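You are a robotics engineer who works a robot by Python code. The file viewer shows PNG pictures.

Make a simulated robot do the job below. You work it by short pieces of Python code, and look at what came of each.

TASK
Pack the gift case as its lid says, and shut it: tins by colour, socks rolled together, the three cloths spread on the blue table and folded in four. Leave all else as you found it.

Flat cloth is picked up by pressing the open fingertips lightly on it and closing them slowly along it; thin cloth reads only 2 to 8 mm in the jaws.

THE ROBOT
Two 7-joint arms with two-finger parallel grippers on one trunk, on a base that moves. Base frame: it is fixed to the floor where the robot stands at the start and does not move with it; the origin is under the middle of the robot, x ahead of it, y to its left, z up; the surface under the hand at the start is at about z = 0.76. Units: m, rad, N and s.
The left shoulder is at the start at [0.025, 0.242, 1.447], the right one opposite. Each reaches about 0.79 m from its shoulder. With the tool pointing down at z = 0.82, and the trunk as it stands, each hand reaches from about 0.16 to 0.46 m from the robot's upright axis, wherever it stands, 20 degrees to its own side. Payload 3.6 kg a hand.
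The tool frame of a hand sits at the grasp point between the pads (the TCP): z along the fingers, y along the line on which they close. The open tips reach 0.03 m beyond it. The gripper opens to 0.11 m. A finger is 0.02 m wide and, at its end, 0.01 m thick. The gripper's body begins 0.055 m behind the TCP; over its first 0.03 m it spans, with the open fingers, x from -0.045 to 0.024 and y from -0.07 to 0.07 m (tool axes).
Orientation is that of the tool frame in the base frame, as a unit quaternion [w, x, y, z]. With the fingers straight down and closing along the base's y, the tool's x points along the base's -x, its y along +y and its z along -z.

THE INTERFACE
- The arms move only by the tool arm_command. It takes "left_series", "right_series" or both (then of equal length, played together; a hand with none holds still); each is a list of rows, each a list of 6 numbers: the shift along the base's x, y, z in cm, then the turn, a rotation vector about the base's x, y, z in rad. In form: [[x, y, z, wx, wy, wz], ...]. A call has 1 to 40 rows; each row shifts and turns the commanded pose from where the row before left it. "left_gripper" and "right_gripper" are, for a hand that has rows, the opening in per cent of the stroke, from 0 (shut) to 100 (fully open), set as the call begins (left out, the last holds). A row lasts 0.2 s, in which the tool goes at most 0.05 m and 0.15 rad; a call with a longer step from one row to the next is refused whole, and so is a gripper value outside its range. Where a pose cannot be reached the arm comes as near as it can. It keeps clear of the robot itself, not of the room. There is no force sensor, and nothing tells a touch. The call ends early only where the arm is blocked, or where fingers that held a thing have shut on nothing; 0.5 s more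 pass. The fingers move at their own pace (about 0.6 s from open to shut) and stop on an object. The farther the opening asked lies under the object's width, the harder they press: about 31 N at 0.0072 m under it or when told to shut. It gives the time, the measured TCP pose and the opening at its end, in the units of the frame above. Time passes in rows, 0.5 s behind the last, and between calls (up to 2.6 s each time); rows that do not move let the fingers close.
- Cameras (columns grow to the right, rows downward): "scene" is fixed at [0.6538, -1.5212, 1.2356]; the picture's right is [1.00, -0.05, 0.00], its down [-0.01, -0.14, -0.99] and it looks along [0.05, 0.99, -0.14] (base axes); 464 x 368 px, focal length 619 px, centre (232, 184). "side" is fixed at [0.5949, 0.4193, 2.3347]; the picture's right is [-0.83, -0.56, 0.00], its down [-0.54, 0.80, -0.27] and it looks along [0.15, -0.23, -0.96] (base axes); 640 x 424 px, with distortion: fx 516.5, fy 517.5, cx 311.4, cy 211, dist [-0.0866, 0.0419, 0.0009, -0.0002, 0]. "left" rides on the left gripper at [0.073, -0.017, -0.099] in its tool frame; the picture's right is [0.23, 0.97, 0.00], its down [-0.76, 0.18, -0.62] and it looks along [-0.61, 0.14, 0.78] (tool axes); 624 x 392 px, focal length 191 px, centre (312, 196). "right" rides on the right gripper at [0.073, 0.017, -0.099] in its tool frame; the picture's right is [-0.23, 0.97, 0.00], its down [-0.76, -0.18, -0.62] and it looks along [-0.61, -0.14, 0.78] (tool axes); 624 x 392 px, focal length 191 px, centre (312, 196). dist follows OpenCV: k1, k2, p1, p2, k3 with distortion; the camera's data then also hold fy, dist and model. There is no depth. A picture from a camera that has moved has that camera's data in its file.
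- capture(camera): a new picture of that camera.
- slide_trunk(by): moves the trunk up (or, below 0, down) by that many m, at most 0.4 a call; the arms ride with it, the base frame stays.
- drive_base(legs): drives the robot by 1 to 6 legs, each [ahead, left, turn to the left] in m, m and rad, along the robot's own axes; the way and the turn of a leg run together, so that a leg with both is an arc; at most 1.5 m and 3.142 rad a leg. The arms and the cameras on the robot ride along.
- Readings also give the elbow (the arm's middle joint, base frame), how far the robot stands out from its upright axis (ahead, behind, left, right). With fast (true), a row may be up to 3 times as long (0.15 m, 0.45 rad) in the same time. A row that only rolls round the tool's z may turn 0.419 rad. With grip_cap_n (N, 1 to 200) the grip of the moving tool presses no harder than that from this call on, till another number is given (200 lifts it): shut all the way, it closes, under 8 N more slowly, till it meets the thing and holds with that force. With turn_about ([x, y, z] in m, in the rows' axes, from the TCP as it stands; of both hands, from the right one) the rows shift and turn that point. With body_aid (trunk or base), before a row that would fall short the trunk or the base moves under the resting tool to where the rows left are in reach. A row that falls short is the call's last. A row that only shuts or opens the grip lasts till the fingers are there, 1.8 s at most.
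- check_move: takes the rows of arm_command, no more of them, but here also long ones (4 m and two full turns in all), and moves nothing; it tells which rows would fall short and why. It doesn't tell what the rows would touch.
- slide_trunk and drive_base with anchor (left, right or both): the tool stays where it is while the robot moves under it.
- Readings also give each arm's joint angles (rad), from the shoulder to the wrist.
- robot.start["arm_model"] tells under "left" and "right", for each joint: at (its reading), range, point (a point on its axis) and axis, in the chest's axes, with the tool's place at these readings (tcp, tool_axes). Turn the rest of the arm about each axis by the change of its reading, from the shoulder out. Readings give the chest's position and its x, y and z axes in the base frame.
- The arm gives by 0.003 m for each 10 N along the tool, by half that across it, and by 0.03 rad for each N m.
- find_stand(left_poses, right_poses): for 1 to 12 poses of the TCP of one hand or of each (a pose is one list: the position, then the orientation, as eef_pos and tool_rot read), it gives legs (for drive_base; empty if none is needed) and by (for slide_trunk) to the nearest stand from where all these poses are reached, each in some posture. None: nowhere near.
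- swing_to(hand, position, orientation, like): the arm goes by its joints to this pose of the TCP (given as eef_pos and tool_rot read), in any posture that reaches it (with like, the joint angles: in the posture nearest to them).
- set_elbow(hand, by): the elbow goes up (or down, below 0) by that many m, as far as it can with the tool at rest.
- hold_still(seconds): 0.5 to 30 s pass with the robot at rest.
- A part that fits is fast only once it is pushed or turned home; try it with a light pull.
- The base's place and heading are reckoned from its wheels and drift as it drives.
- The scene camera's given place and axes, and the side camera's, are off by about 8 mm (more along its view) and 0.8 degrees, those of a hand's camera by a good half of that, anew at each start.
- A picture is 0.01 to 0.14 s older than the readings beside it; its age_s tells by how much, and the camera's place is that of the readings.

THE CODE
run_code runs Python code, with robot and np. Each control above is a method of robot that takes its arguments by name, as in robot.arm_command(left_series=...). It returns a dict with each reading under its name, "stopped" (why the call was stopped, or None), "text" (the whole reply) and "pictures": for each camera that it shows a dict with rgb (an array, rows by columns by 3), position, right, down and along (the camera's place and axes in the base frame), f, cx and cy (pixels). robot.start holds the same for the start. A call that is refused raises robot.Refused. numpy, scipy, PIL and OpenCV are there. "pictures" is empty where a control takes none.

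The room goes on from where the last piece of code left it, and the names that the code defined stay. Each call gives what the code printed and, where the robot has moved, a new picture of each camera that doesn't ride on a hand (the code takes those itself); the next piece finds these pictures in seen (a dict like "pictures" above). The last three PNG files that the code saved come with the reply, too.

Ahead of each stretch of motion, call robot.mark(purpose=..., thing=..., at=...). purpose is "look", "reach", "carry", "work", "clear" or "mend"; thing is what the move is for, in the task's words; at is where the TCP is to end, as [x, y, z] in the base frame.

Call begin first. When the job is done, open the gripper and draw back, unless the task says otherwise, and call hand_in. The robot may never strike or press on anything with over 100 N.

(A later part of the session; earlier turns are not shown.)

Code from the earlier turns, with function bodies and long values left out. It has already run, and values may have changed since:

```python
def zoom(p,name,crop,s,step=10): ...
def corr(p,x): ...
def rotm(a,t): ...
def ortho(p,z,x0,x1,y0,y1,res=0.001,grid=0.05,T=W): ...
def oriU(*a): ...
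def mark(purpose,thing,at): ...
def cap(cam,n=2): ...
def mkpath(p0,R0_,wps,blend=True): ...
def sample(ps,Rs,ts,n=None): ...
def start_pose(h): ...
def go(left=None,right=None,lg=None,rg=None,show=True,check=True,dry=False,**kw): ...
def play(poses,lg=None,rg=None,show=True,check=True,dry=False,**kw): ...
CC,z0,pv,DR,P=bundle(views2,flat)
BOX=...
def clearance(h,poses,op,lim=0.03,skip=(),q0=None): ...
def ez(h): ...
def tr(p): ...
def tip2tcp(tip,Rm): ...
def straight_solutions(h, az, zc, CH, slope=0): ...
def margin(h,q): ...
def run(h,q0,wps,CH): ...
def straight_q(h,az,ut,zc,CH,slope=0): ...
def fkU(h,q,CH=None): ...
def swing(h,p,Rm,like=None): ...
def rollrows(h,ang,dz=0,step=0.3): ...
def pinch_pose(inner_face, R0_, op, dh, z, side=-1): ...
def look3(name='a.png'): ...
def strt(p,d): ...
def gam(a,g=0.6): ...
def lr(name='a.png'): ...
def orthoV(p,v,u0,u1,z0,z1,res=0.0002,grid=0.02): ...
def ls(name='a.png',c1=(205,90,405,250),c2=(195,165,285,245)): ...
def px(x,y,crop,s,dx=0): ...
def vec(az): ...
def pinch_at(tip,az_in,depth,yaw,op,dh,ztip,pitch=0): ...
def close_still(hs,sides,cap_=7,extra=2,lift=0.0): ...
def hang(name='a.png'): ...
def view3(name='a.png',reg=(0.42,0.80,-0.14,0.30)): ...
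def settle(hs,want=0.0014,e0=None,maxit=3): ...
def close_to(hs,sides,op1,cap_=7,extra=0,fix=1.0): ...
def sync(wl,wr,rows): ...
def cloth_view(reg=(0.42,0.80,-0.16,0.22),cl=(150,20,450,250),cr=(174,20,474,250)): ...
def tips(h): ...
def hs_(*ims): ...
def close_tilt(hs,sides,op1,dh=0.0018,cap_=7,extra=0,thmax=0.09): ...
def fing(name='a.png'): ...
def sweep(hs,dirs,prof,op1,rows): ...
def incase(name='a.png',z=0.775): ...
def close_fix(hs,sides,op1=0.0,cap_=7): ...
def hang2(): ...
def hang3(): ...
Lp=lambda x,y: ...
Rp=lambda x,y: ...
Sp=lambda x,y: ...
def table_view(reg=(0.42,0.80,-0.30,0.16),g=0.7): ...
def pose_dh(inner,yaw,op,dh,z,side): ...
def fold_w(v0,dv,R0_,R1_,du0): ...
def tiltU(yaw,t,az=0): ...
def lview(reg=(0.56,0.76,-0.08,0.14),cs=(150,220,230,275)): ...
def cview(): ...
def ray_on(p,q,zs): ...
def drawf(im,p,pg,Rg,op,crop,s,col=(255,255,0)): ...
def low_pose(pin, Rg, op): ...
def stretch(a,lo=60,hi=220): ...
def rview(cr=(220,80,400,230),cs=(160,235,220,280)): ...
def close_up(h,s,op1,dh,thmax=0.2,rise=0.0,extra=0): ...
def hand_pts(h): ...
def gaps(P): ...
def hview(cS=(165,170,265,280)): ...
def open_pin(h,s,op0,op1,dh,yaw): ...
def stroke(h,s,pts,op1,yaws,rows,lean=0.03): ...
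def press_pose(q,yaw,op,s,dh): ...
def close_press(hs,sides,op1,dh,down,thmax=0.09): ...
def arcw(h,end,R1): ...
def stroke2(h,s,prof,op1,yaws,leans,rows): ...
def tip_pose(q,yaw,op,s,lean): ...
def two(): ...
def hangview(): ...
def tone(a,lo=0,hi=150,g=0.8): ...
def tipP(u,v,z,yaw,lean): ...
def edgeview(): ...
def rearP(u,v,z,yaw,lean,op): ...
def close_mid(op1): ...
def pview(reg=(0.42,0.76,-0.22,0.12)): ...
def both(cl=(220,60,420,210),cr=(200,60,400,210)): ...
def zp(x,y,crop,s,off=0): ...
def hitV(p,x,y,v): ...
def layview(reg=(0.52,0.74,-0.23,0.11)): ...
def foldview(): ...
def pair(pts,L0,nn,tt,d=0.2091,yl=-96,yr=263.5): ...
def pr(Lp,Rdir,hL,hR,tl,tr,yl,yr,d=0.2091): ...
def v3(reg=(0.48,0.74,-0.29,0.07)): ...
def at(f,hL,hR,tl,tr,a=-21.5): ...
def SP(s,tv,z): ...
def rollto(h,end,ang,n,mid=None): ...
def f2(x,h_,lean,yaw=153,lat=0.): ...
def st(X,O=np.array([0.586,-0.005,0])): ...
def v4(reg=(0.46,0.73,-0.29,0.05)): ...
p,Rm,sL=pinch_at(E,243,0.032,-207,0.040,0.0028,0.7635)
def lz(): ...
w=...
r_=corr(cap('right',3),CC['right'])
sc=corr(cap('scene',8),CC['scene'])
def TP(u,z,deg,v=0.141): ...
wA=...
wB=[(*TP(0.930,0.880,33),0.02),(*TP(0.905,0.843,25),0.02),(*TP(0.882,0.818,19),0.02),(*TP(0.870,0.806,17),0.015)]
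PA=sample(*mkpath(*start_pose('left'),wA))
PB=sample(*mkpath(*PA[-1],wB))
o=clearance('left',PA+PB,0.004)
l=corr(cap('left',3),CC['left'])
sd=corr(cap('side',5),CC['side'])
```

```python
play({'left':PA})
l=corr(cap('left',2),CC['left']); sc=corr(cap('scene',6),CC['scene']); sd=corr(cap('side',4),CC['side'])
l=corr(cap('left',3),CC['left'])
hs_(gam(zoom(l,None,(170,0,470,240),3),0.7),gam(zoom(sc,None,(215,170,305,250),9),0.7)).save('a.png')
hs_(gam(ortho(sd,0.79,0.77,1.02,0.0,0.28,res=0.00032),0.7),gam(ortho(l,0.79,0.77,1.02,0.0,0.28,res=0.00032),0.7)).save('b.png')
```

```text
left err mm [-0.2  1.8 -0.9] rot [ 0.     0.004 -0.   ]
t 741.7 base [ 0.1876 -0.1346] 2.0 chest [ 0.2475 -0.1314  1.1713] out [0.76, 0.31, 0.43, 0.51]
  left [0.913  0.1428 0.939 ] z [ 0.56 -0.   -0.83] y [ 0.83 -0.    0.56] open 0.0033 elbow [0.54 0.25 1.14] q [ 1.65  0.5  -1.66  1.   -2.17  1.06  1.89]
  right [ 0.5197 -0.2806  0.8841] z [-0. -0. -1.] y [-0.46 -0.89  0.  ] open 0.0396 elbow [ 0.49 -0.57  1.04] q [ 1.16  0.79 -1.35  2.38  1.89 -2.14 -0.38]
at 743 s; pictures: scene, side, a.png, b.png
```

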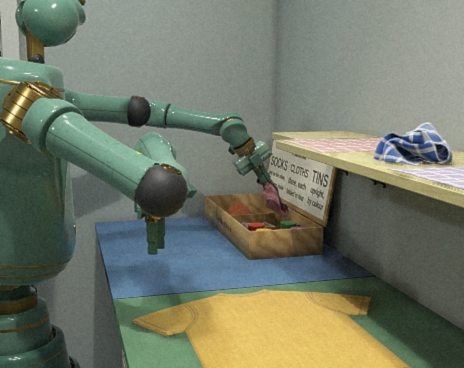

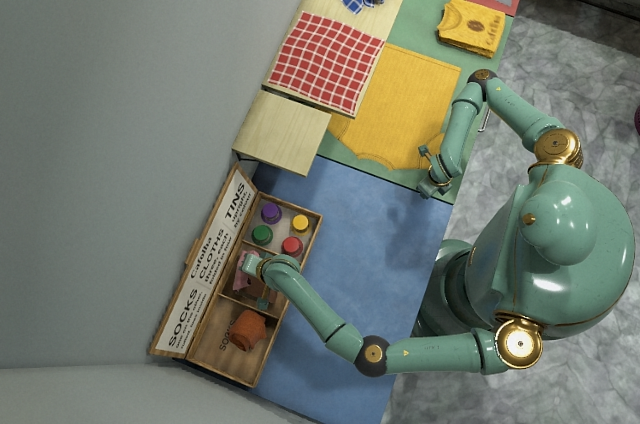

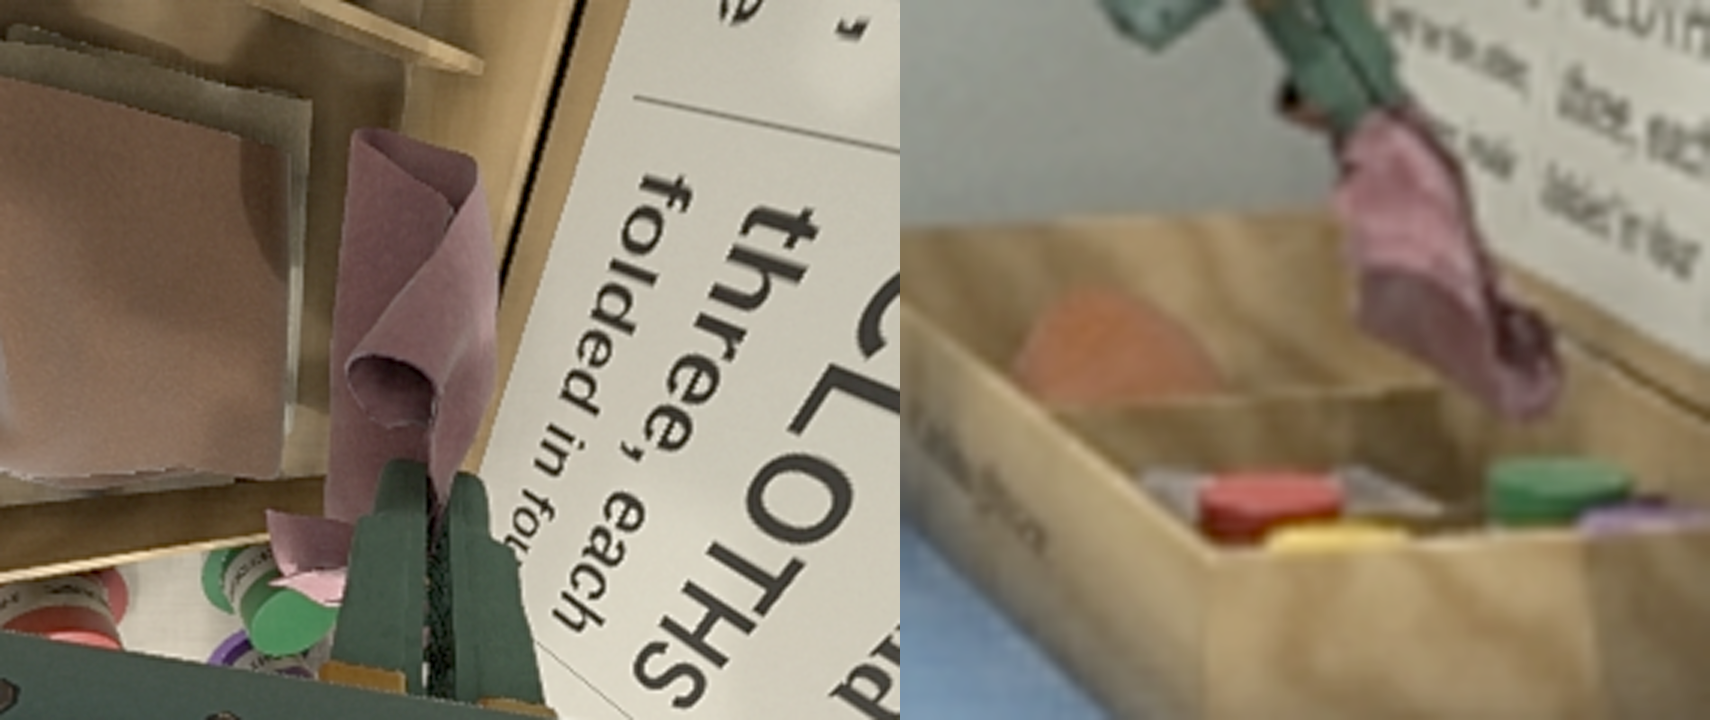

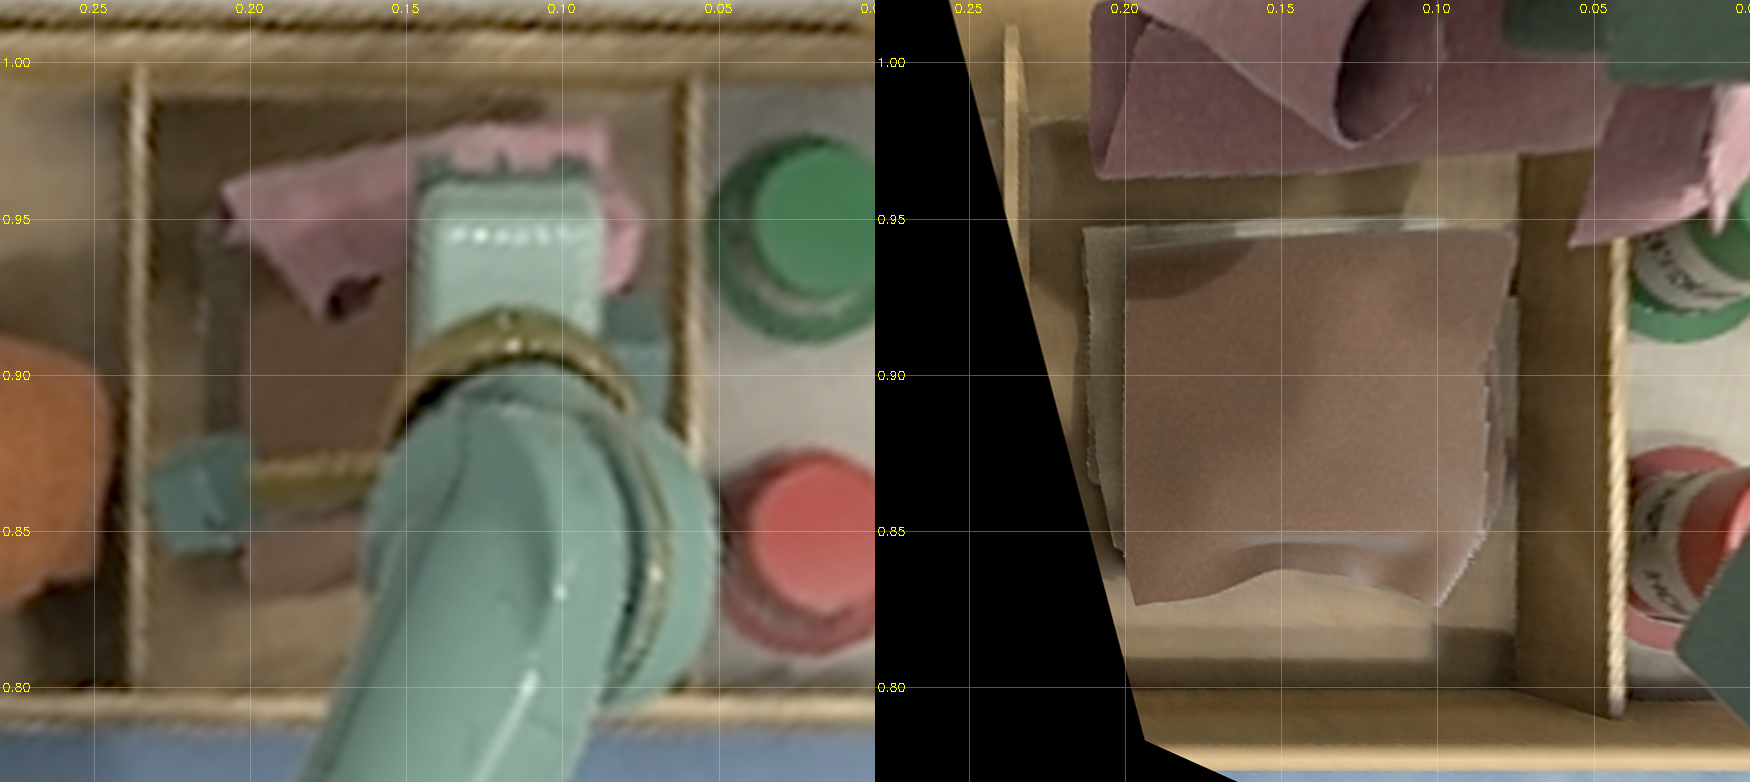

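```python
def TP(u,z,deg,v=0.139,yaw=-95): return tipP(u,v,z,yaw,-np.radians(deg))
wB=[(*TP(0.920,0.874,33),0.02),(*TP(0.899,0.841,26),0.02),(*TP(0.878,0.819,20),0.016),(*TP(0.865,0.807,18),0.012)]
PB=sample(*mkpath(*start_pose('left'),wB)); o=clearance('left',PB,0.004)
play({'left':PB})
def cv():
    l=corr(cap('left',3),CC['left']); sc=corr(cap('scene',6),CC['scene']); sd=corr(cap('side',4),CC['side'])
    hs_(gam(zoom(l,None,(190,10,490,240),3),0.6),gam(zoom(sc,None,(215,180,305,250),10),0.7)).save('a.png')
    hs_(gam(ortho(sd,0.80,0.77,1.02,0.0,0.28,res=0.00032),0.6),gam(ortho(l,0.80,0.77,1.02,0.0,0.28,res=0.00032),0.6)).save('b.png'); return l,sc,sd
l,sc,sd=cv()
```

```text
left 8 rows; ik err 0.0001 end q [ 1.53  0.46 -1.73  0.95 -2.06  1.16  1.7 ] elbow [0.54 0.23 1.1 ] {}
left err mm [-0.3  1.4 -0.7] rot [-0.005 -0.001 -0.002]
t 744.6 base [ 0.1876 -0.1346] 2.0 chest [ 0.2475 -0.1314  1.1713] out [0.72, 0.31, 0.42, 0.51]
  left [0.8555 0.1404 0.8348] z [ 0.31 -0.01 -0.95] y [ 0.95 -0.09  0.31] open 0.0033 elbow [0.54 0.24 1.1 ] q [ 1.52  0.47 -1.71  0.95 -2.07  1.16  1.7 ]
  right [ 0.5196 -0.2806  0.884 ] z [-0. -0. -1.] y [-0.46 -0.89  0.  ] open 0.0396 elbow [ 0.49 -0.57  1.04] q [ 1.16  0.79 -1.35  2.38  1.89 -2.14 -0.38]
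at 745 s; pictures: scene, side, a.png, b.png
```

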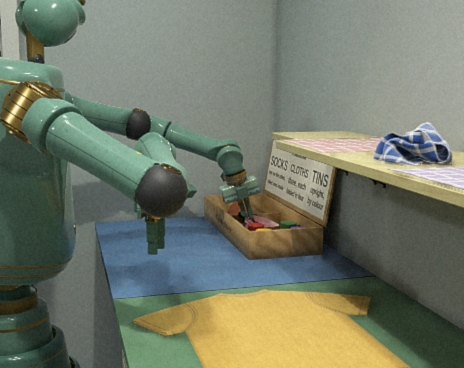

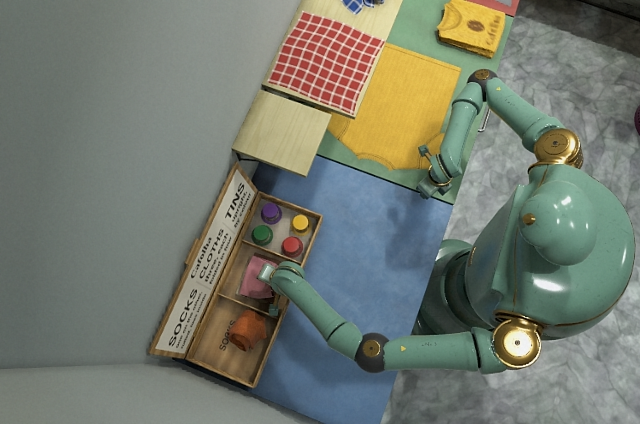

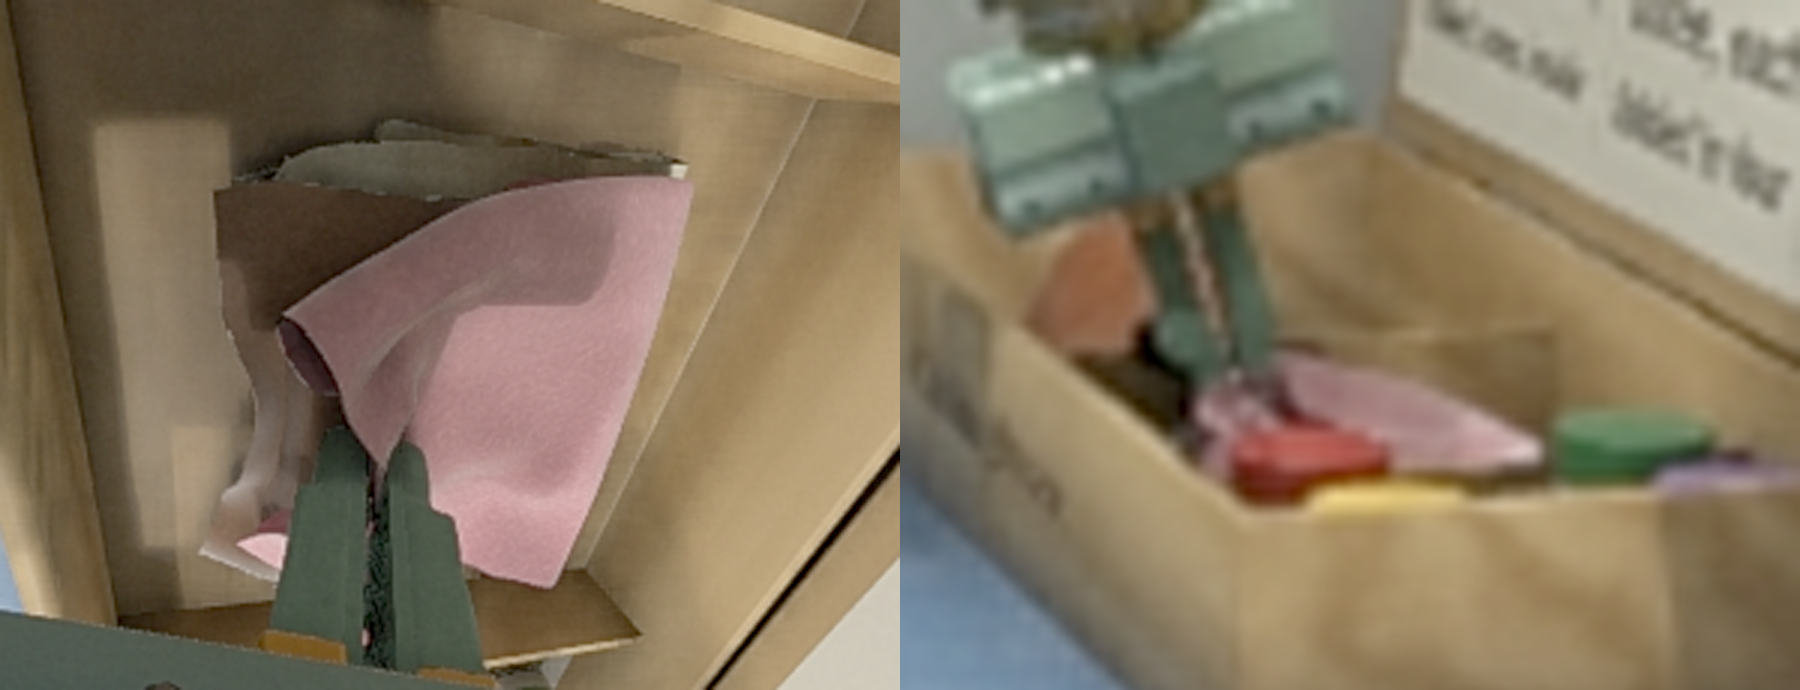

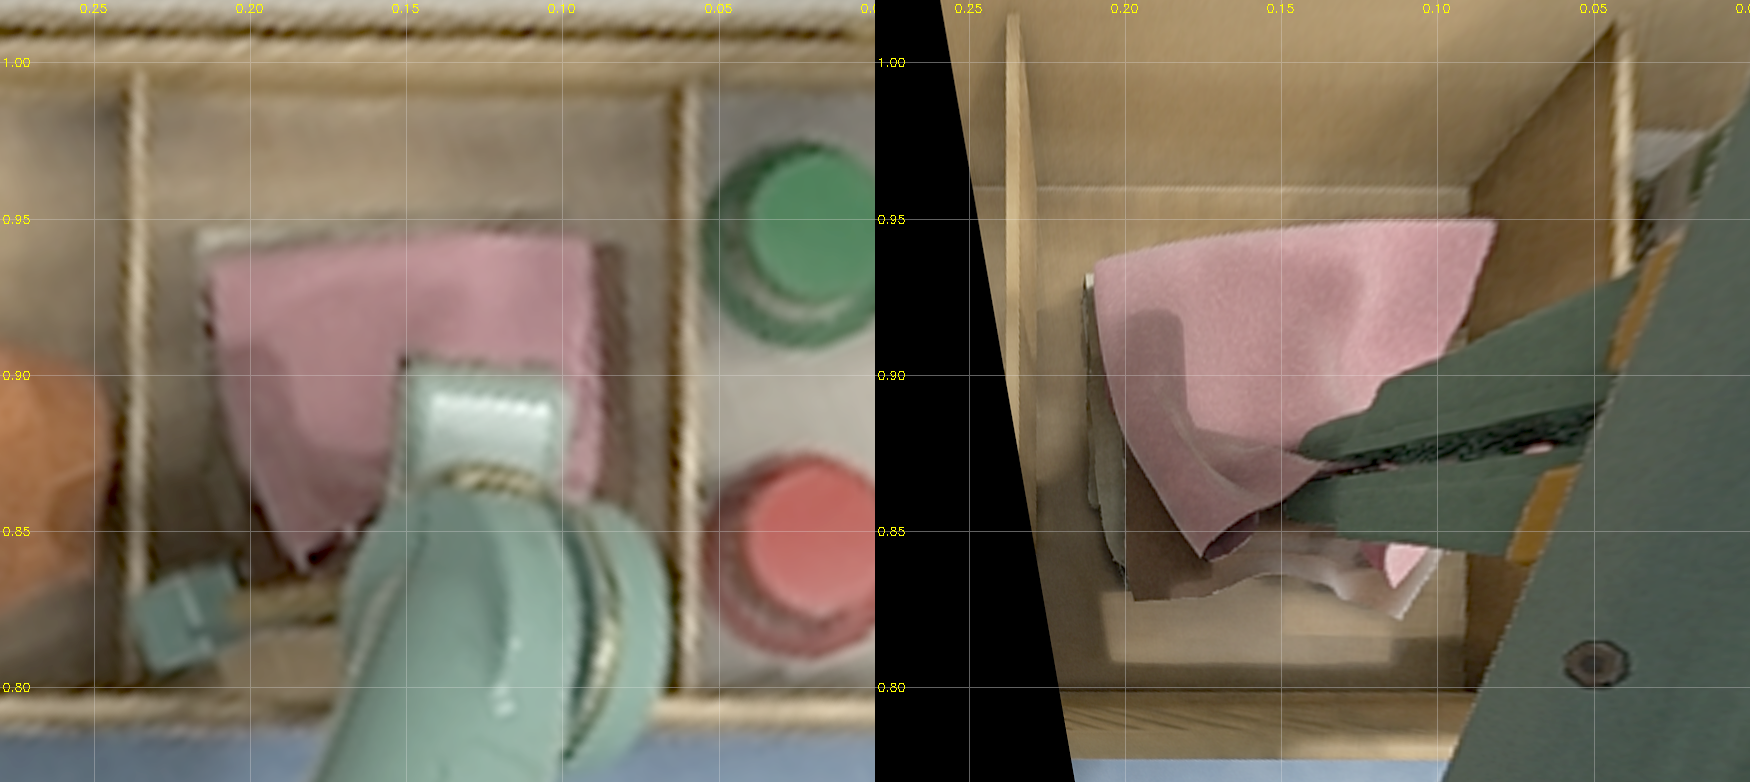

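```python
mark('clear','pink cloth',[0.84,0.14,0.90])
q=np.array([0.868,0.139,0.0])
Pa=[tip_pose(q+[0,0,z],-95,0.016,1,lean) for z,lean in((0.8095,-0.22),(0.808,-0.13))]
Pb=[tip_pose(q+[du,0,z],-95,0.042,1,lean) for du,z,lean in((0,0.808,-0.05),(-0.003,0.805,0.0))]
o=clearance('left',Pa+Pb,0.042); play({'left':Pa+Pb},dry=True)
play({'left':Pa},lg=0.016,grip_cap_n=20,show=False)
play({'left':Pb},lg=0.042)
l,sc,sd=cv()
```

```text
left 4 rows; ik err 0.0011 end q [ 1.51  0.11 -1.76  0.19 -1.87  1.56  1.07] elbow [0.56 0.13 1.09] {('caseF', 'hand'): (0.009, 3)}
CHECK 4 rows: every row is in reach
left err mm [-0.4  1.2 -0.1] rot [-0.003 -0.002 -0.002]
t 746.3 base [ 0.1876 -0.1346] 2.0 chest [ 0.2473 -0.1311  1.1713] out [0.72, 0.31, 0.35, 0.51]
  left [0.8437 0.142  0.8349] z [ 0. -0. -1.] y [ 1.   -0.09  0.  ] open 0.0423 elbow [0.56 0.13 1.09] q [ 1.51  0.13 -1.75  0.23 -1.88  1.56  1.09]
  right [ 0.5196 -0.2804  0.8841] z [-0. -0. -1.] y [-0.46 -0.89  0.  ] open 0.0396 elbow [ 0.49 -0.57  1.04] q [ 1.16  0.79 -1.35  2.38  1.89 -2.14 -0.38]
at 746 s; pictures: scene, side, a.png, b.png
```

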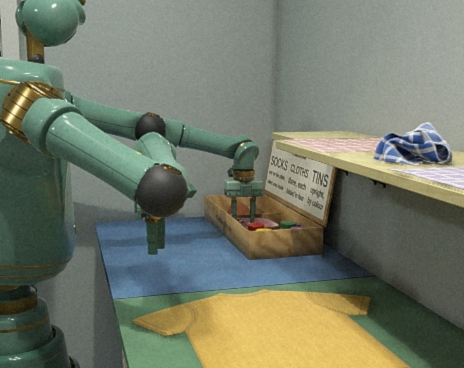

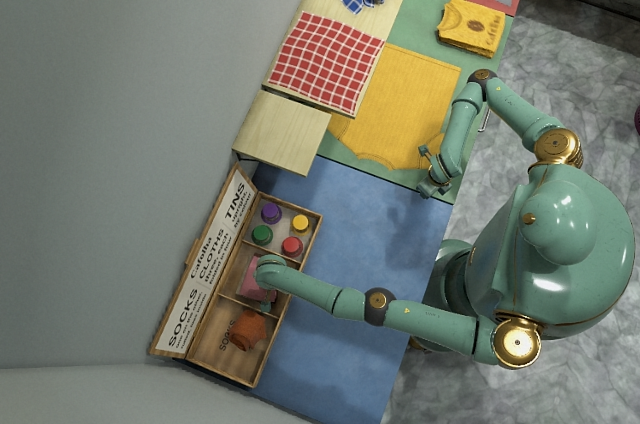

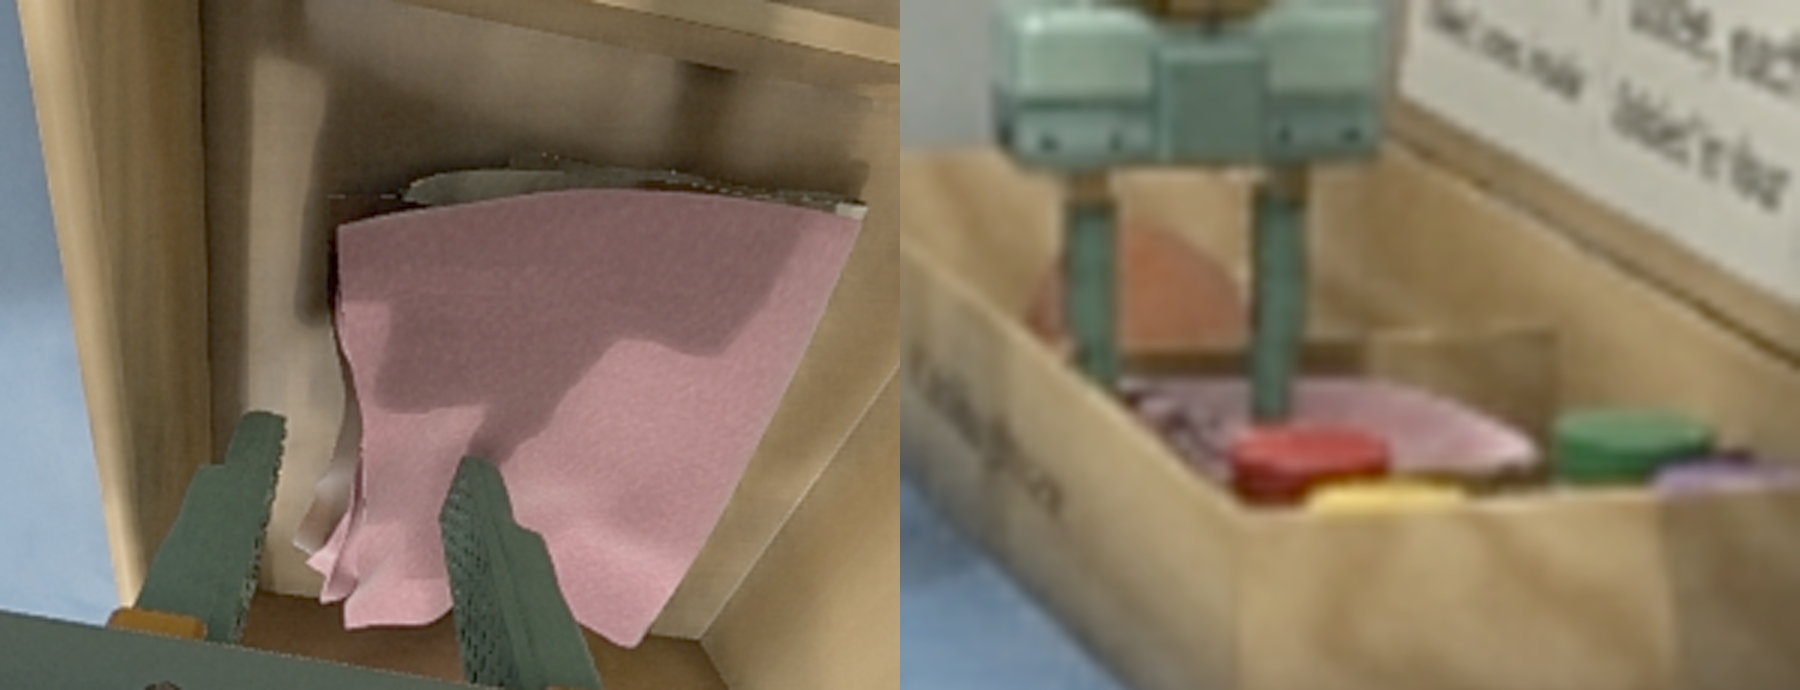

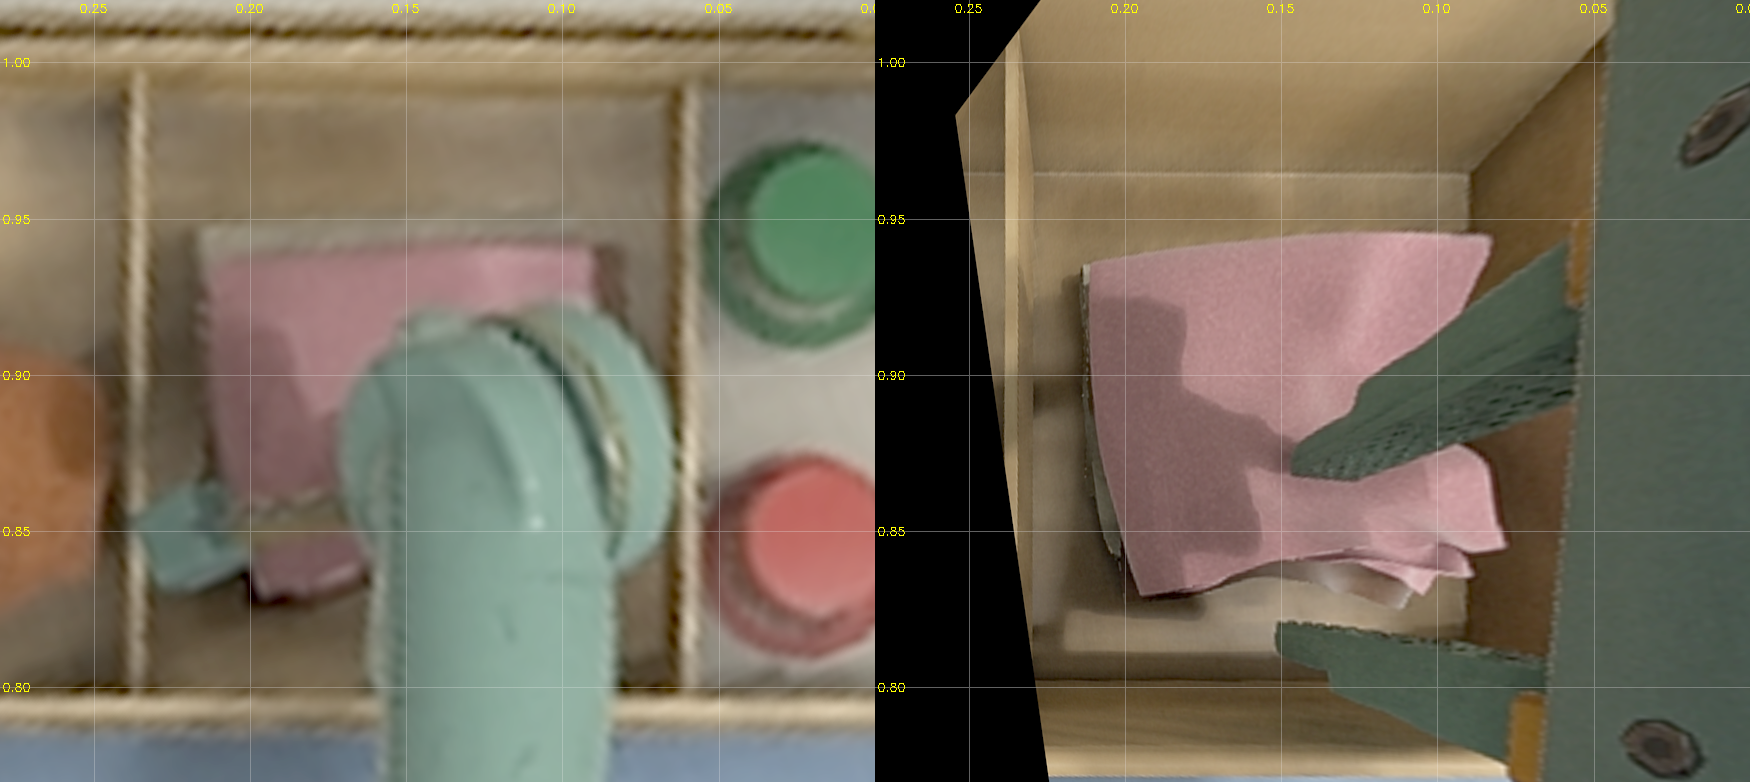

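```python
sc=corr(cap('scene',10),CC['scene']); sd=corr(cap('side',8),CC['side'])
hs_(gam(zoom(sd,None,(165,225,215,290),14),0.8),gam(zoom(sc,None,(255,125,345,235),8),0.8)).save('a.png')
hs_(gam(ortho(sd,1.05,0.96,1.10,-0.13,0.47,res=0.0004),0.8)).save('b.png')
print({k:np.round(b,3).tolist() for k,b in BOX.items()})
```

```text
{'shelf': [[0.844, -0.293, 1.08], [1.06, -0.11, 1.102]], 'shelf2': [[0.782, -1.3, 1.085], [1.06, -0.303, 1.112]], 'back': [[1.056, -2.0, 0.0], [1.3, 1.0, 3.0]], 'wall': [[-1.0, 0.465, 0.0], [1.3, 0.8, 3.0]], 'table': [[0.414, -1.3, 0.7], [1.06, 0.464, 0.759]], 'caseF': [[0.789, -0.094, 0.7], [0.797, 0.44, 0.838]], 'caseB': [[0.991, -0.094, 0.7], [0.999, 0.44, 0.838]], 'caseR': [[0.789, -0.094, 0.7], [0.999, -0.086, 0.838]], 'caseL': [[0.789, 0.432, 0.7], [0.999, 0.44, 0.838]], 'lid0': [[0.997, -0.096, 0.84], [1.05, 0.44, 0.87]], 'lid1': [[1.002, -0.096, 0.87], [1.05, 0.44, 0.9]], 'lid2': [[1.006, -0.096, 0.9], [1.05, 0.44, 0.93]], 'lid3': [[1.011, -0.096, 0.93], [1.05, 0.44, 0.96]], 'lid4': [[1.016, -0.096, 0.96], [1.05, 0.44, 0.99]], 'lid5': [[1.02, -0.096, 0.99], [1.05, 0.44, 1.02]], 'lid6': [[1.025, -0.096, 1.02], [1.05, 0.44, 1.05]]}
at 746 s; pictures: a.png, b.png
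```

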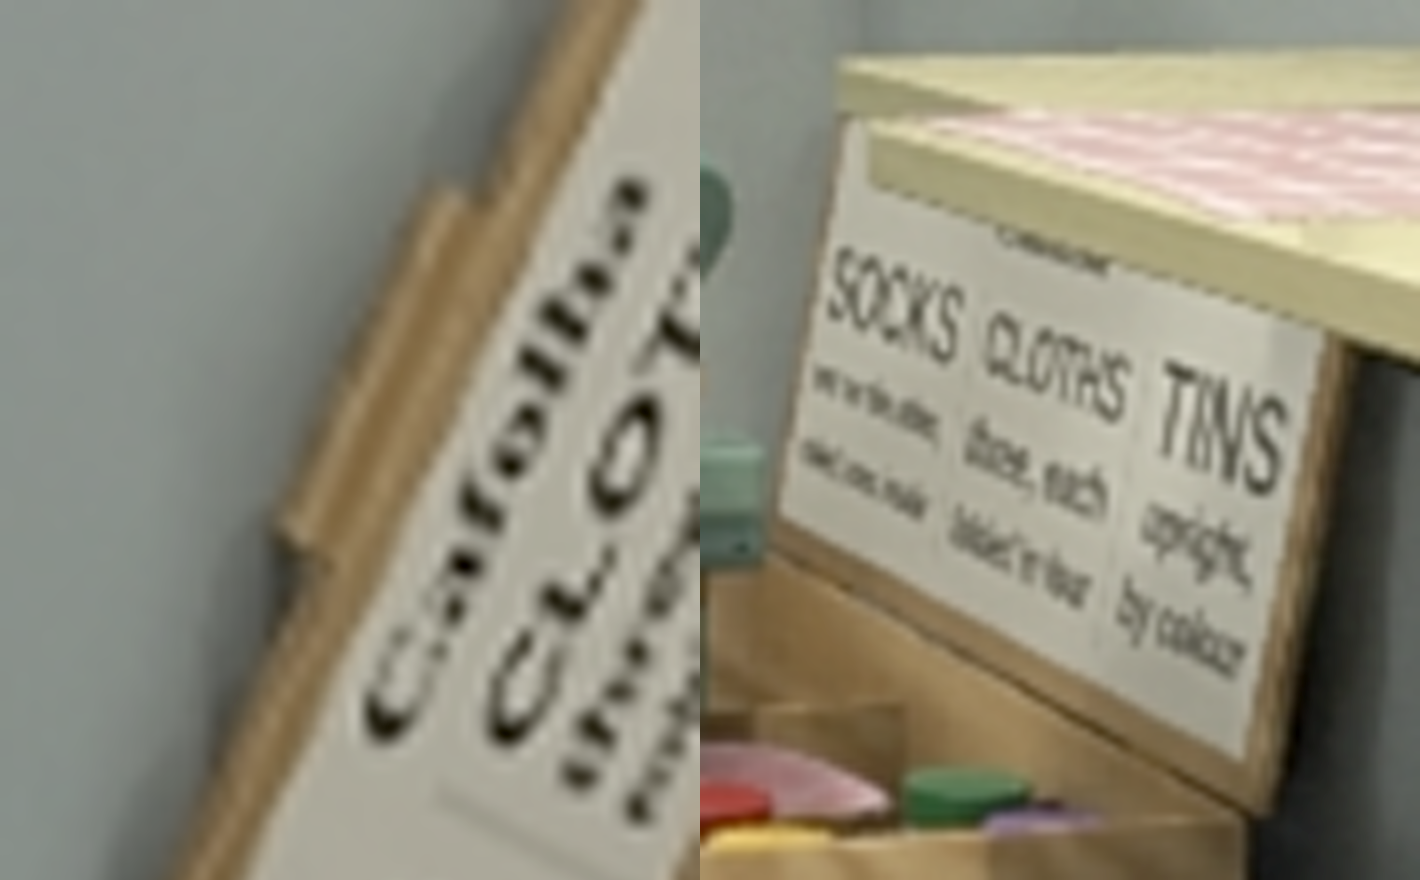

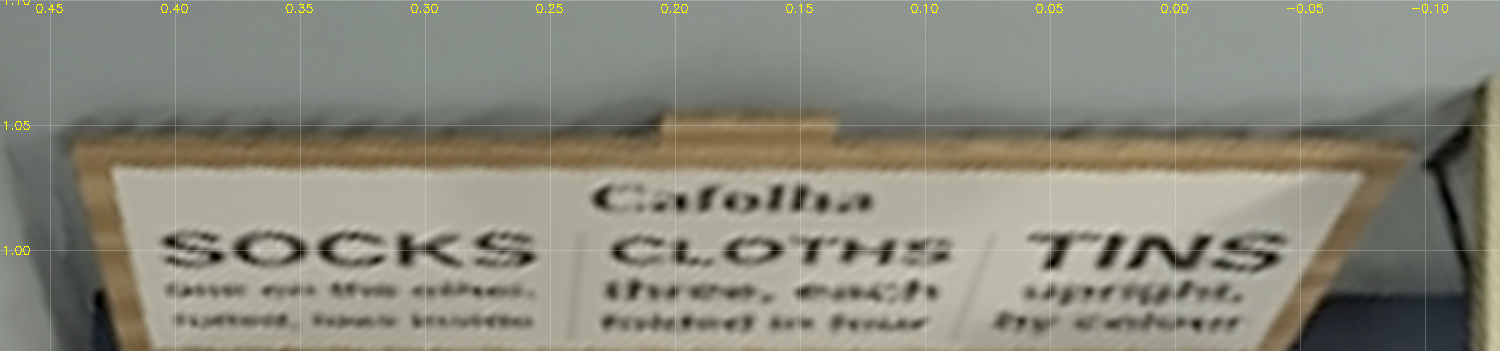

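```python
def Rp(th): return rotm([0,1,0],-np.radians(th))@oriU(-180,0,0)
def PV(u,z,th,v=0.168,inset=0.005):
    R1=Rp(th); return (np.array([u,v,z])-R1@np.array([0,0,0.03-inset]),R1)
H=np.array([0.999,0.842]); rr=0.226
def arc(phi,th,r=rr): return PV(H[0]+r*np.sin(np.radians(phi)),H[1]+r*np.cos(np.radians(phi)),th)
for th0 in (62,68,74):
    g=arc(11,th0)
    wU=[([0.842,0.142,0.875],tipP(0,0,0,-97,-0.1)[1],0.02),([0.85,0.15,0.97],tipP(0,0,0,-125,-0.55)[1],0.04),(g[0]-g[1][:,2]*0.09,g[1],0.04)]
    PU=sample(*mkpath(*start_pose('left'),wU))
    PG=sample(*mkpath(*PU[-1],[(*g,0.03)]))
    PC=[arc(p_,np.interp(p_,[-90,-40,11],[35,50,th0])) for p_ in np.linspace(11,-90,14)[1:]]
    print(th0,len(PU),len(PG),len(PC)); o=clearance('left',PU+PG+PC,0.09)
    print('elbow v',round(max(x[2][3][1] for x in o),3),'q at grasp',o[len(PU)+len(PG)-1][1].round(2)); play({'left':PU+PG+PC},dry=True)
```

```text
62 15 3 13
left 31 rows; ik err 0.0002 end q [ 1.79  0.87 -2.15  1.78 -2.58  0.88  1.11] elbow [0.47 0.34 1.17] {('caseF', 'hand'): (-0.004, 0), ('lid', 'hand'): (0.003, 17), ('back', 'hand'): (0.005, 17)}
elbow v 0.354 q at grasp [ 1.76  0.28 -1.73  0.47 -1.85  0.54  0.19]
CHECK 31 rows: every row is in reach
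68 16 3 13
left 32 rows; ik err 0.0002 end q [ 1.84  0.85 -2.21  1.78 -2.58  0.85  1.15] elbow [0.47 0.34 1.17] {('caseF', 'hand'): (-0.004, 0), ('lid', 'hand'): (0.003, 18), ('back', 'hand'): (0.005, 18)}
elbow v 0.35 q at grasp [ 1.79  0.35 -1.91  0.64 -2.07  0.37  0.66]
CHECK 32 rows: every row is in reach
74 16 3 13
left 32 rows; ik err 0.0076 end q [ 1.71  0.9  -2.03  1.78 -2.6   0.94  1.02] elbow [0.46 0.35 1.15] {('caseF', 'hand'): (-0.004, 0), ('lid', 'hand'): (0.003, 18), ('back', 'hand'): (0.006, 18)}
elbow v 0.359 q at grasp [ 1.71  0.4  -1.73  0.72 -2.58  0.36  1.  ]
CHECK 32 rows: left hand would fall short: row 16 (row 16: joint 5 at its end (1 is at the shoulder); short by 0.014 m and 0.122 rad; another posture of the arm reaches the last pose; with body_aid the robot looks for a place from which the rows are in reach)
at 746 s; pictures: scene, side
```

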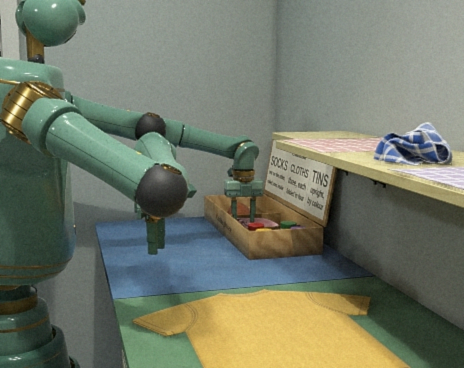

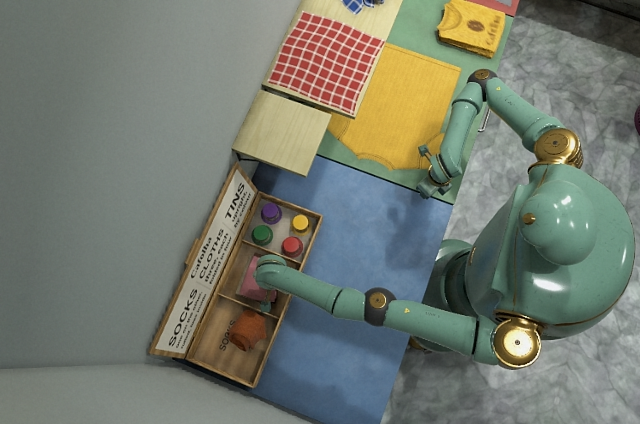

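```python
th0=62; g=arc(11,th0)
wU=[([0.843,0.142,0.875],tipP(0,0,0,-97,-0.1)[1],0.02),([0.85,0.15,0.97],tipP(0,0,0,-125,-0.55)[1],0.04),(g[0]-g[1][:,2]*0.09,g[1],0.04)]
PU=sample(*mkpath(*start_pose('left'),wU)); 
o=clearance('left',PU[:7],0.042)
mark('clear','pink cloth',PU[6][0])
play({'left':PU[:7]})
l=corr(cap('left',4),CC['left']); sc=corr(cap('scene',8),CC['scene']); sd=corr(cap('side',4),CC['side']); lA=l
hs_(gam(zoom(l,None,(0,0,624,392),3),0.7)).save('a.png')
hs_(gam(ortho(l,0.805,0.77,1.02,0.0,0.28,res=0.00032),0.6),gam(zoom(sc,None,(215,180,325,262),9),0.7)).save('b.png')
```

```text
left 7 rows; ik err 0.0001 end q [ 1.79  0.7  -1.78  1.41 -2.22  1.17  1.44] elbow [0.51 0.3  1.18] {('caseF', 'hand'): (0.014, 0)}
left err mm [-0.7  1.  -0.1] rot [-0.     0.     0.003]
t 748.1 base [ 0.1876 -0.1346] 2.0 chest [ 0.2477 -0.1314  1.1708] out [0.71, 0.31, 0.49, 0.51]
  left [0.8502 0.1512 0.9714] z [ 0.53  0.   -0.85] y [ 0.69 -0.58  0.43] open 0.0423 elbow [0.51 0.3  1.18] q [ 1.81  0.71 -1.81  1.41 -2.2   1.15  1.45]
  right [ 0.5196 -0.2806  0.8839] z [-0. -0. -1.] y [-0.46 -0.89  0.  ] open 0.0396 elbow [ 0.49 -0.57  1.04] q [ 1.16  0.79 -1.35  2.38  1.89 -2.14 -0.38]
at 748 s; pictures: scene, side, a.png, b.png
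```

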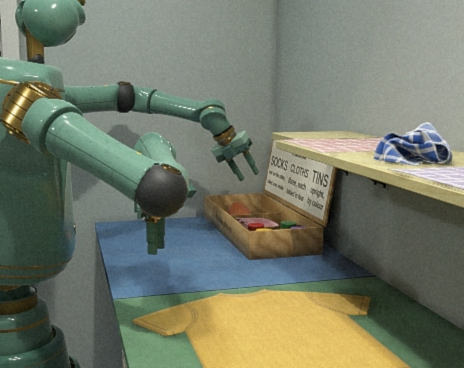

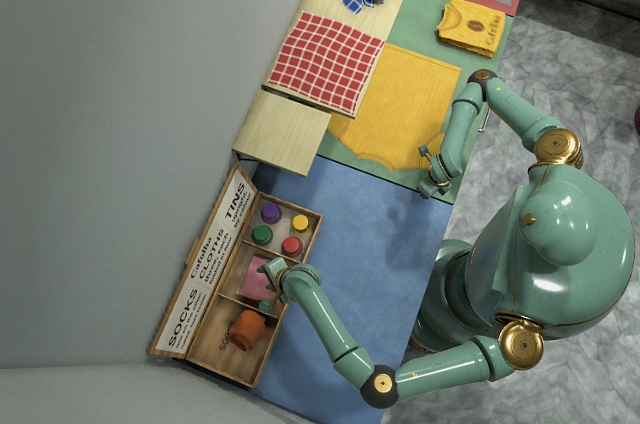

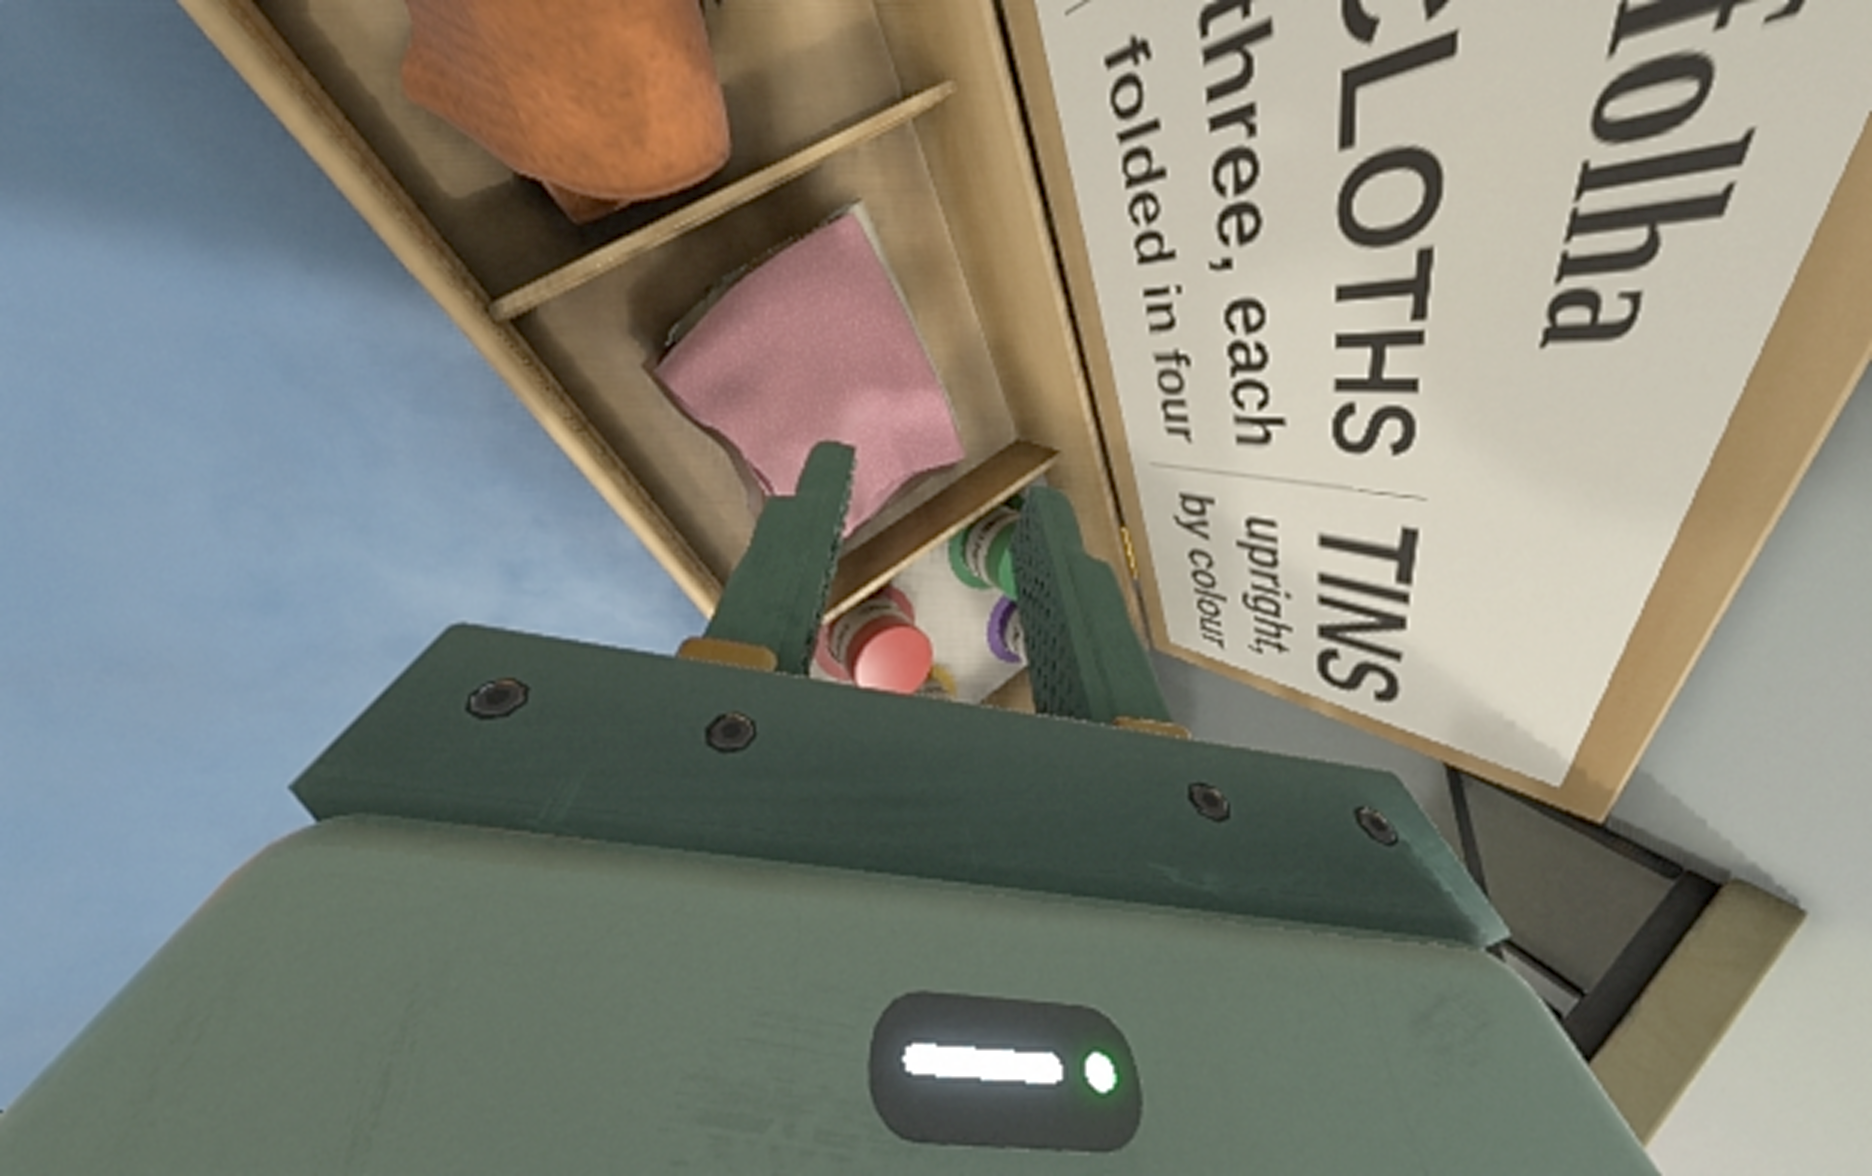

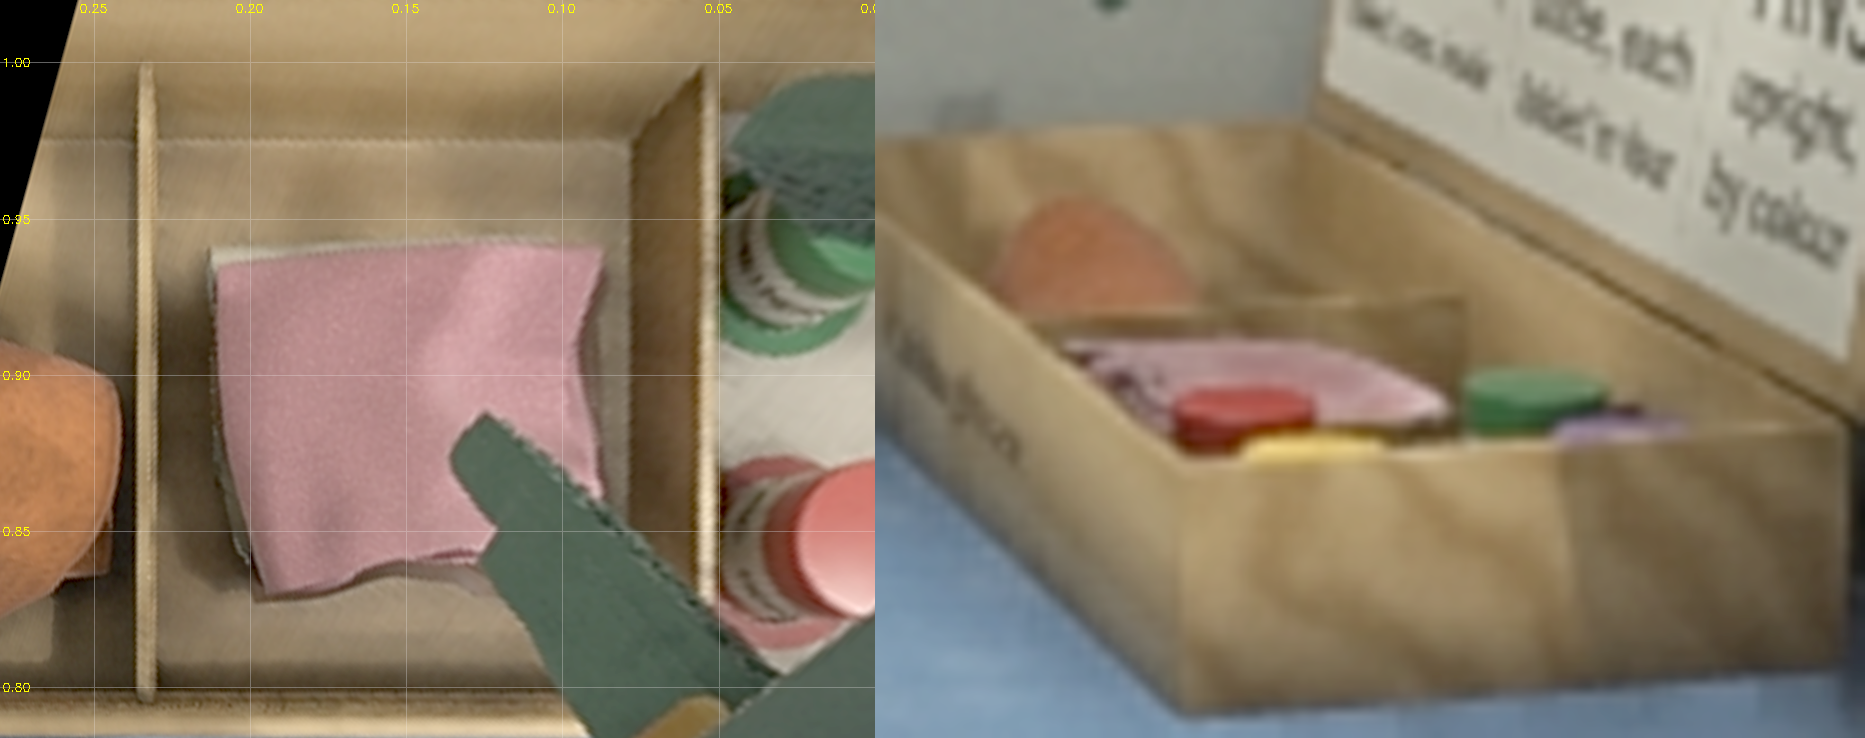

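```python
print('pink corner',hitV(sc,215+(1070-875)/9,180+345/9,0.195).round(3),'pink top',hitV(sc,215+(1300-875)/9,180+340/9,0.20).round(3),'sock top',hitV(sc,215+(1075-875)/9,180+198/9,0.29).round(3),'rim',hitV(sc,215+(1185-875)/9,180+460/9,-0.094).round(3))
mark('reach','lid',g[0])
play({'left':PU[7:]},lg=0.098)
l=corr(cap('left',4),CC['left']); sc=corr(cap('scene',4),CC['scene']); sd=corr(cap('side',6),CC['side']); lB=l
hs_(gam(zoom(l,None,(0,0,624,392),3),0.8)).save('a.png')
hs_(gam(zoom(sd,None,(160,215,260,315),9),0.8)).save('b.png')
```

```text
pink corner [0.835 0.195 0.809] pink top [0.921 0.2   0.804] sock top [0.864 0.29  0.841] rim [ 0.789 -0.094  0.839]
left err mm [-0.   1.4 -0.8] rot [ 0.001  0.003 -0.002]
t 750.5 base [ 0.1876 -0.1346] 2.0 chest [ 0.2477 -0.1314  1.1709] out [0.8, 0.31, 0.48, 0.51]
  left [0.9406 0.1694 1.117 ] z [ 0.88 -0.   -0.47] y [-0. -1. -0.] open 0.0981 elbow [0.51 0.29 1.23] q [ 1.99  0.66 -1.89  1.26 -2.36  0.74  0.79]
  right [ 0.5197 -0.2806  0.884 ] z [-0. -0. -1.] y [-0.46 -0.89  0.  ] open 0.0396 elbow [ 0.49 -0.57  1.04] q [ 1.16  0.79 -1.35  2.38  1.89 -2.14 -0.38]
at 750 s; pictures: scene, side, a.png, b.png
```

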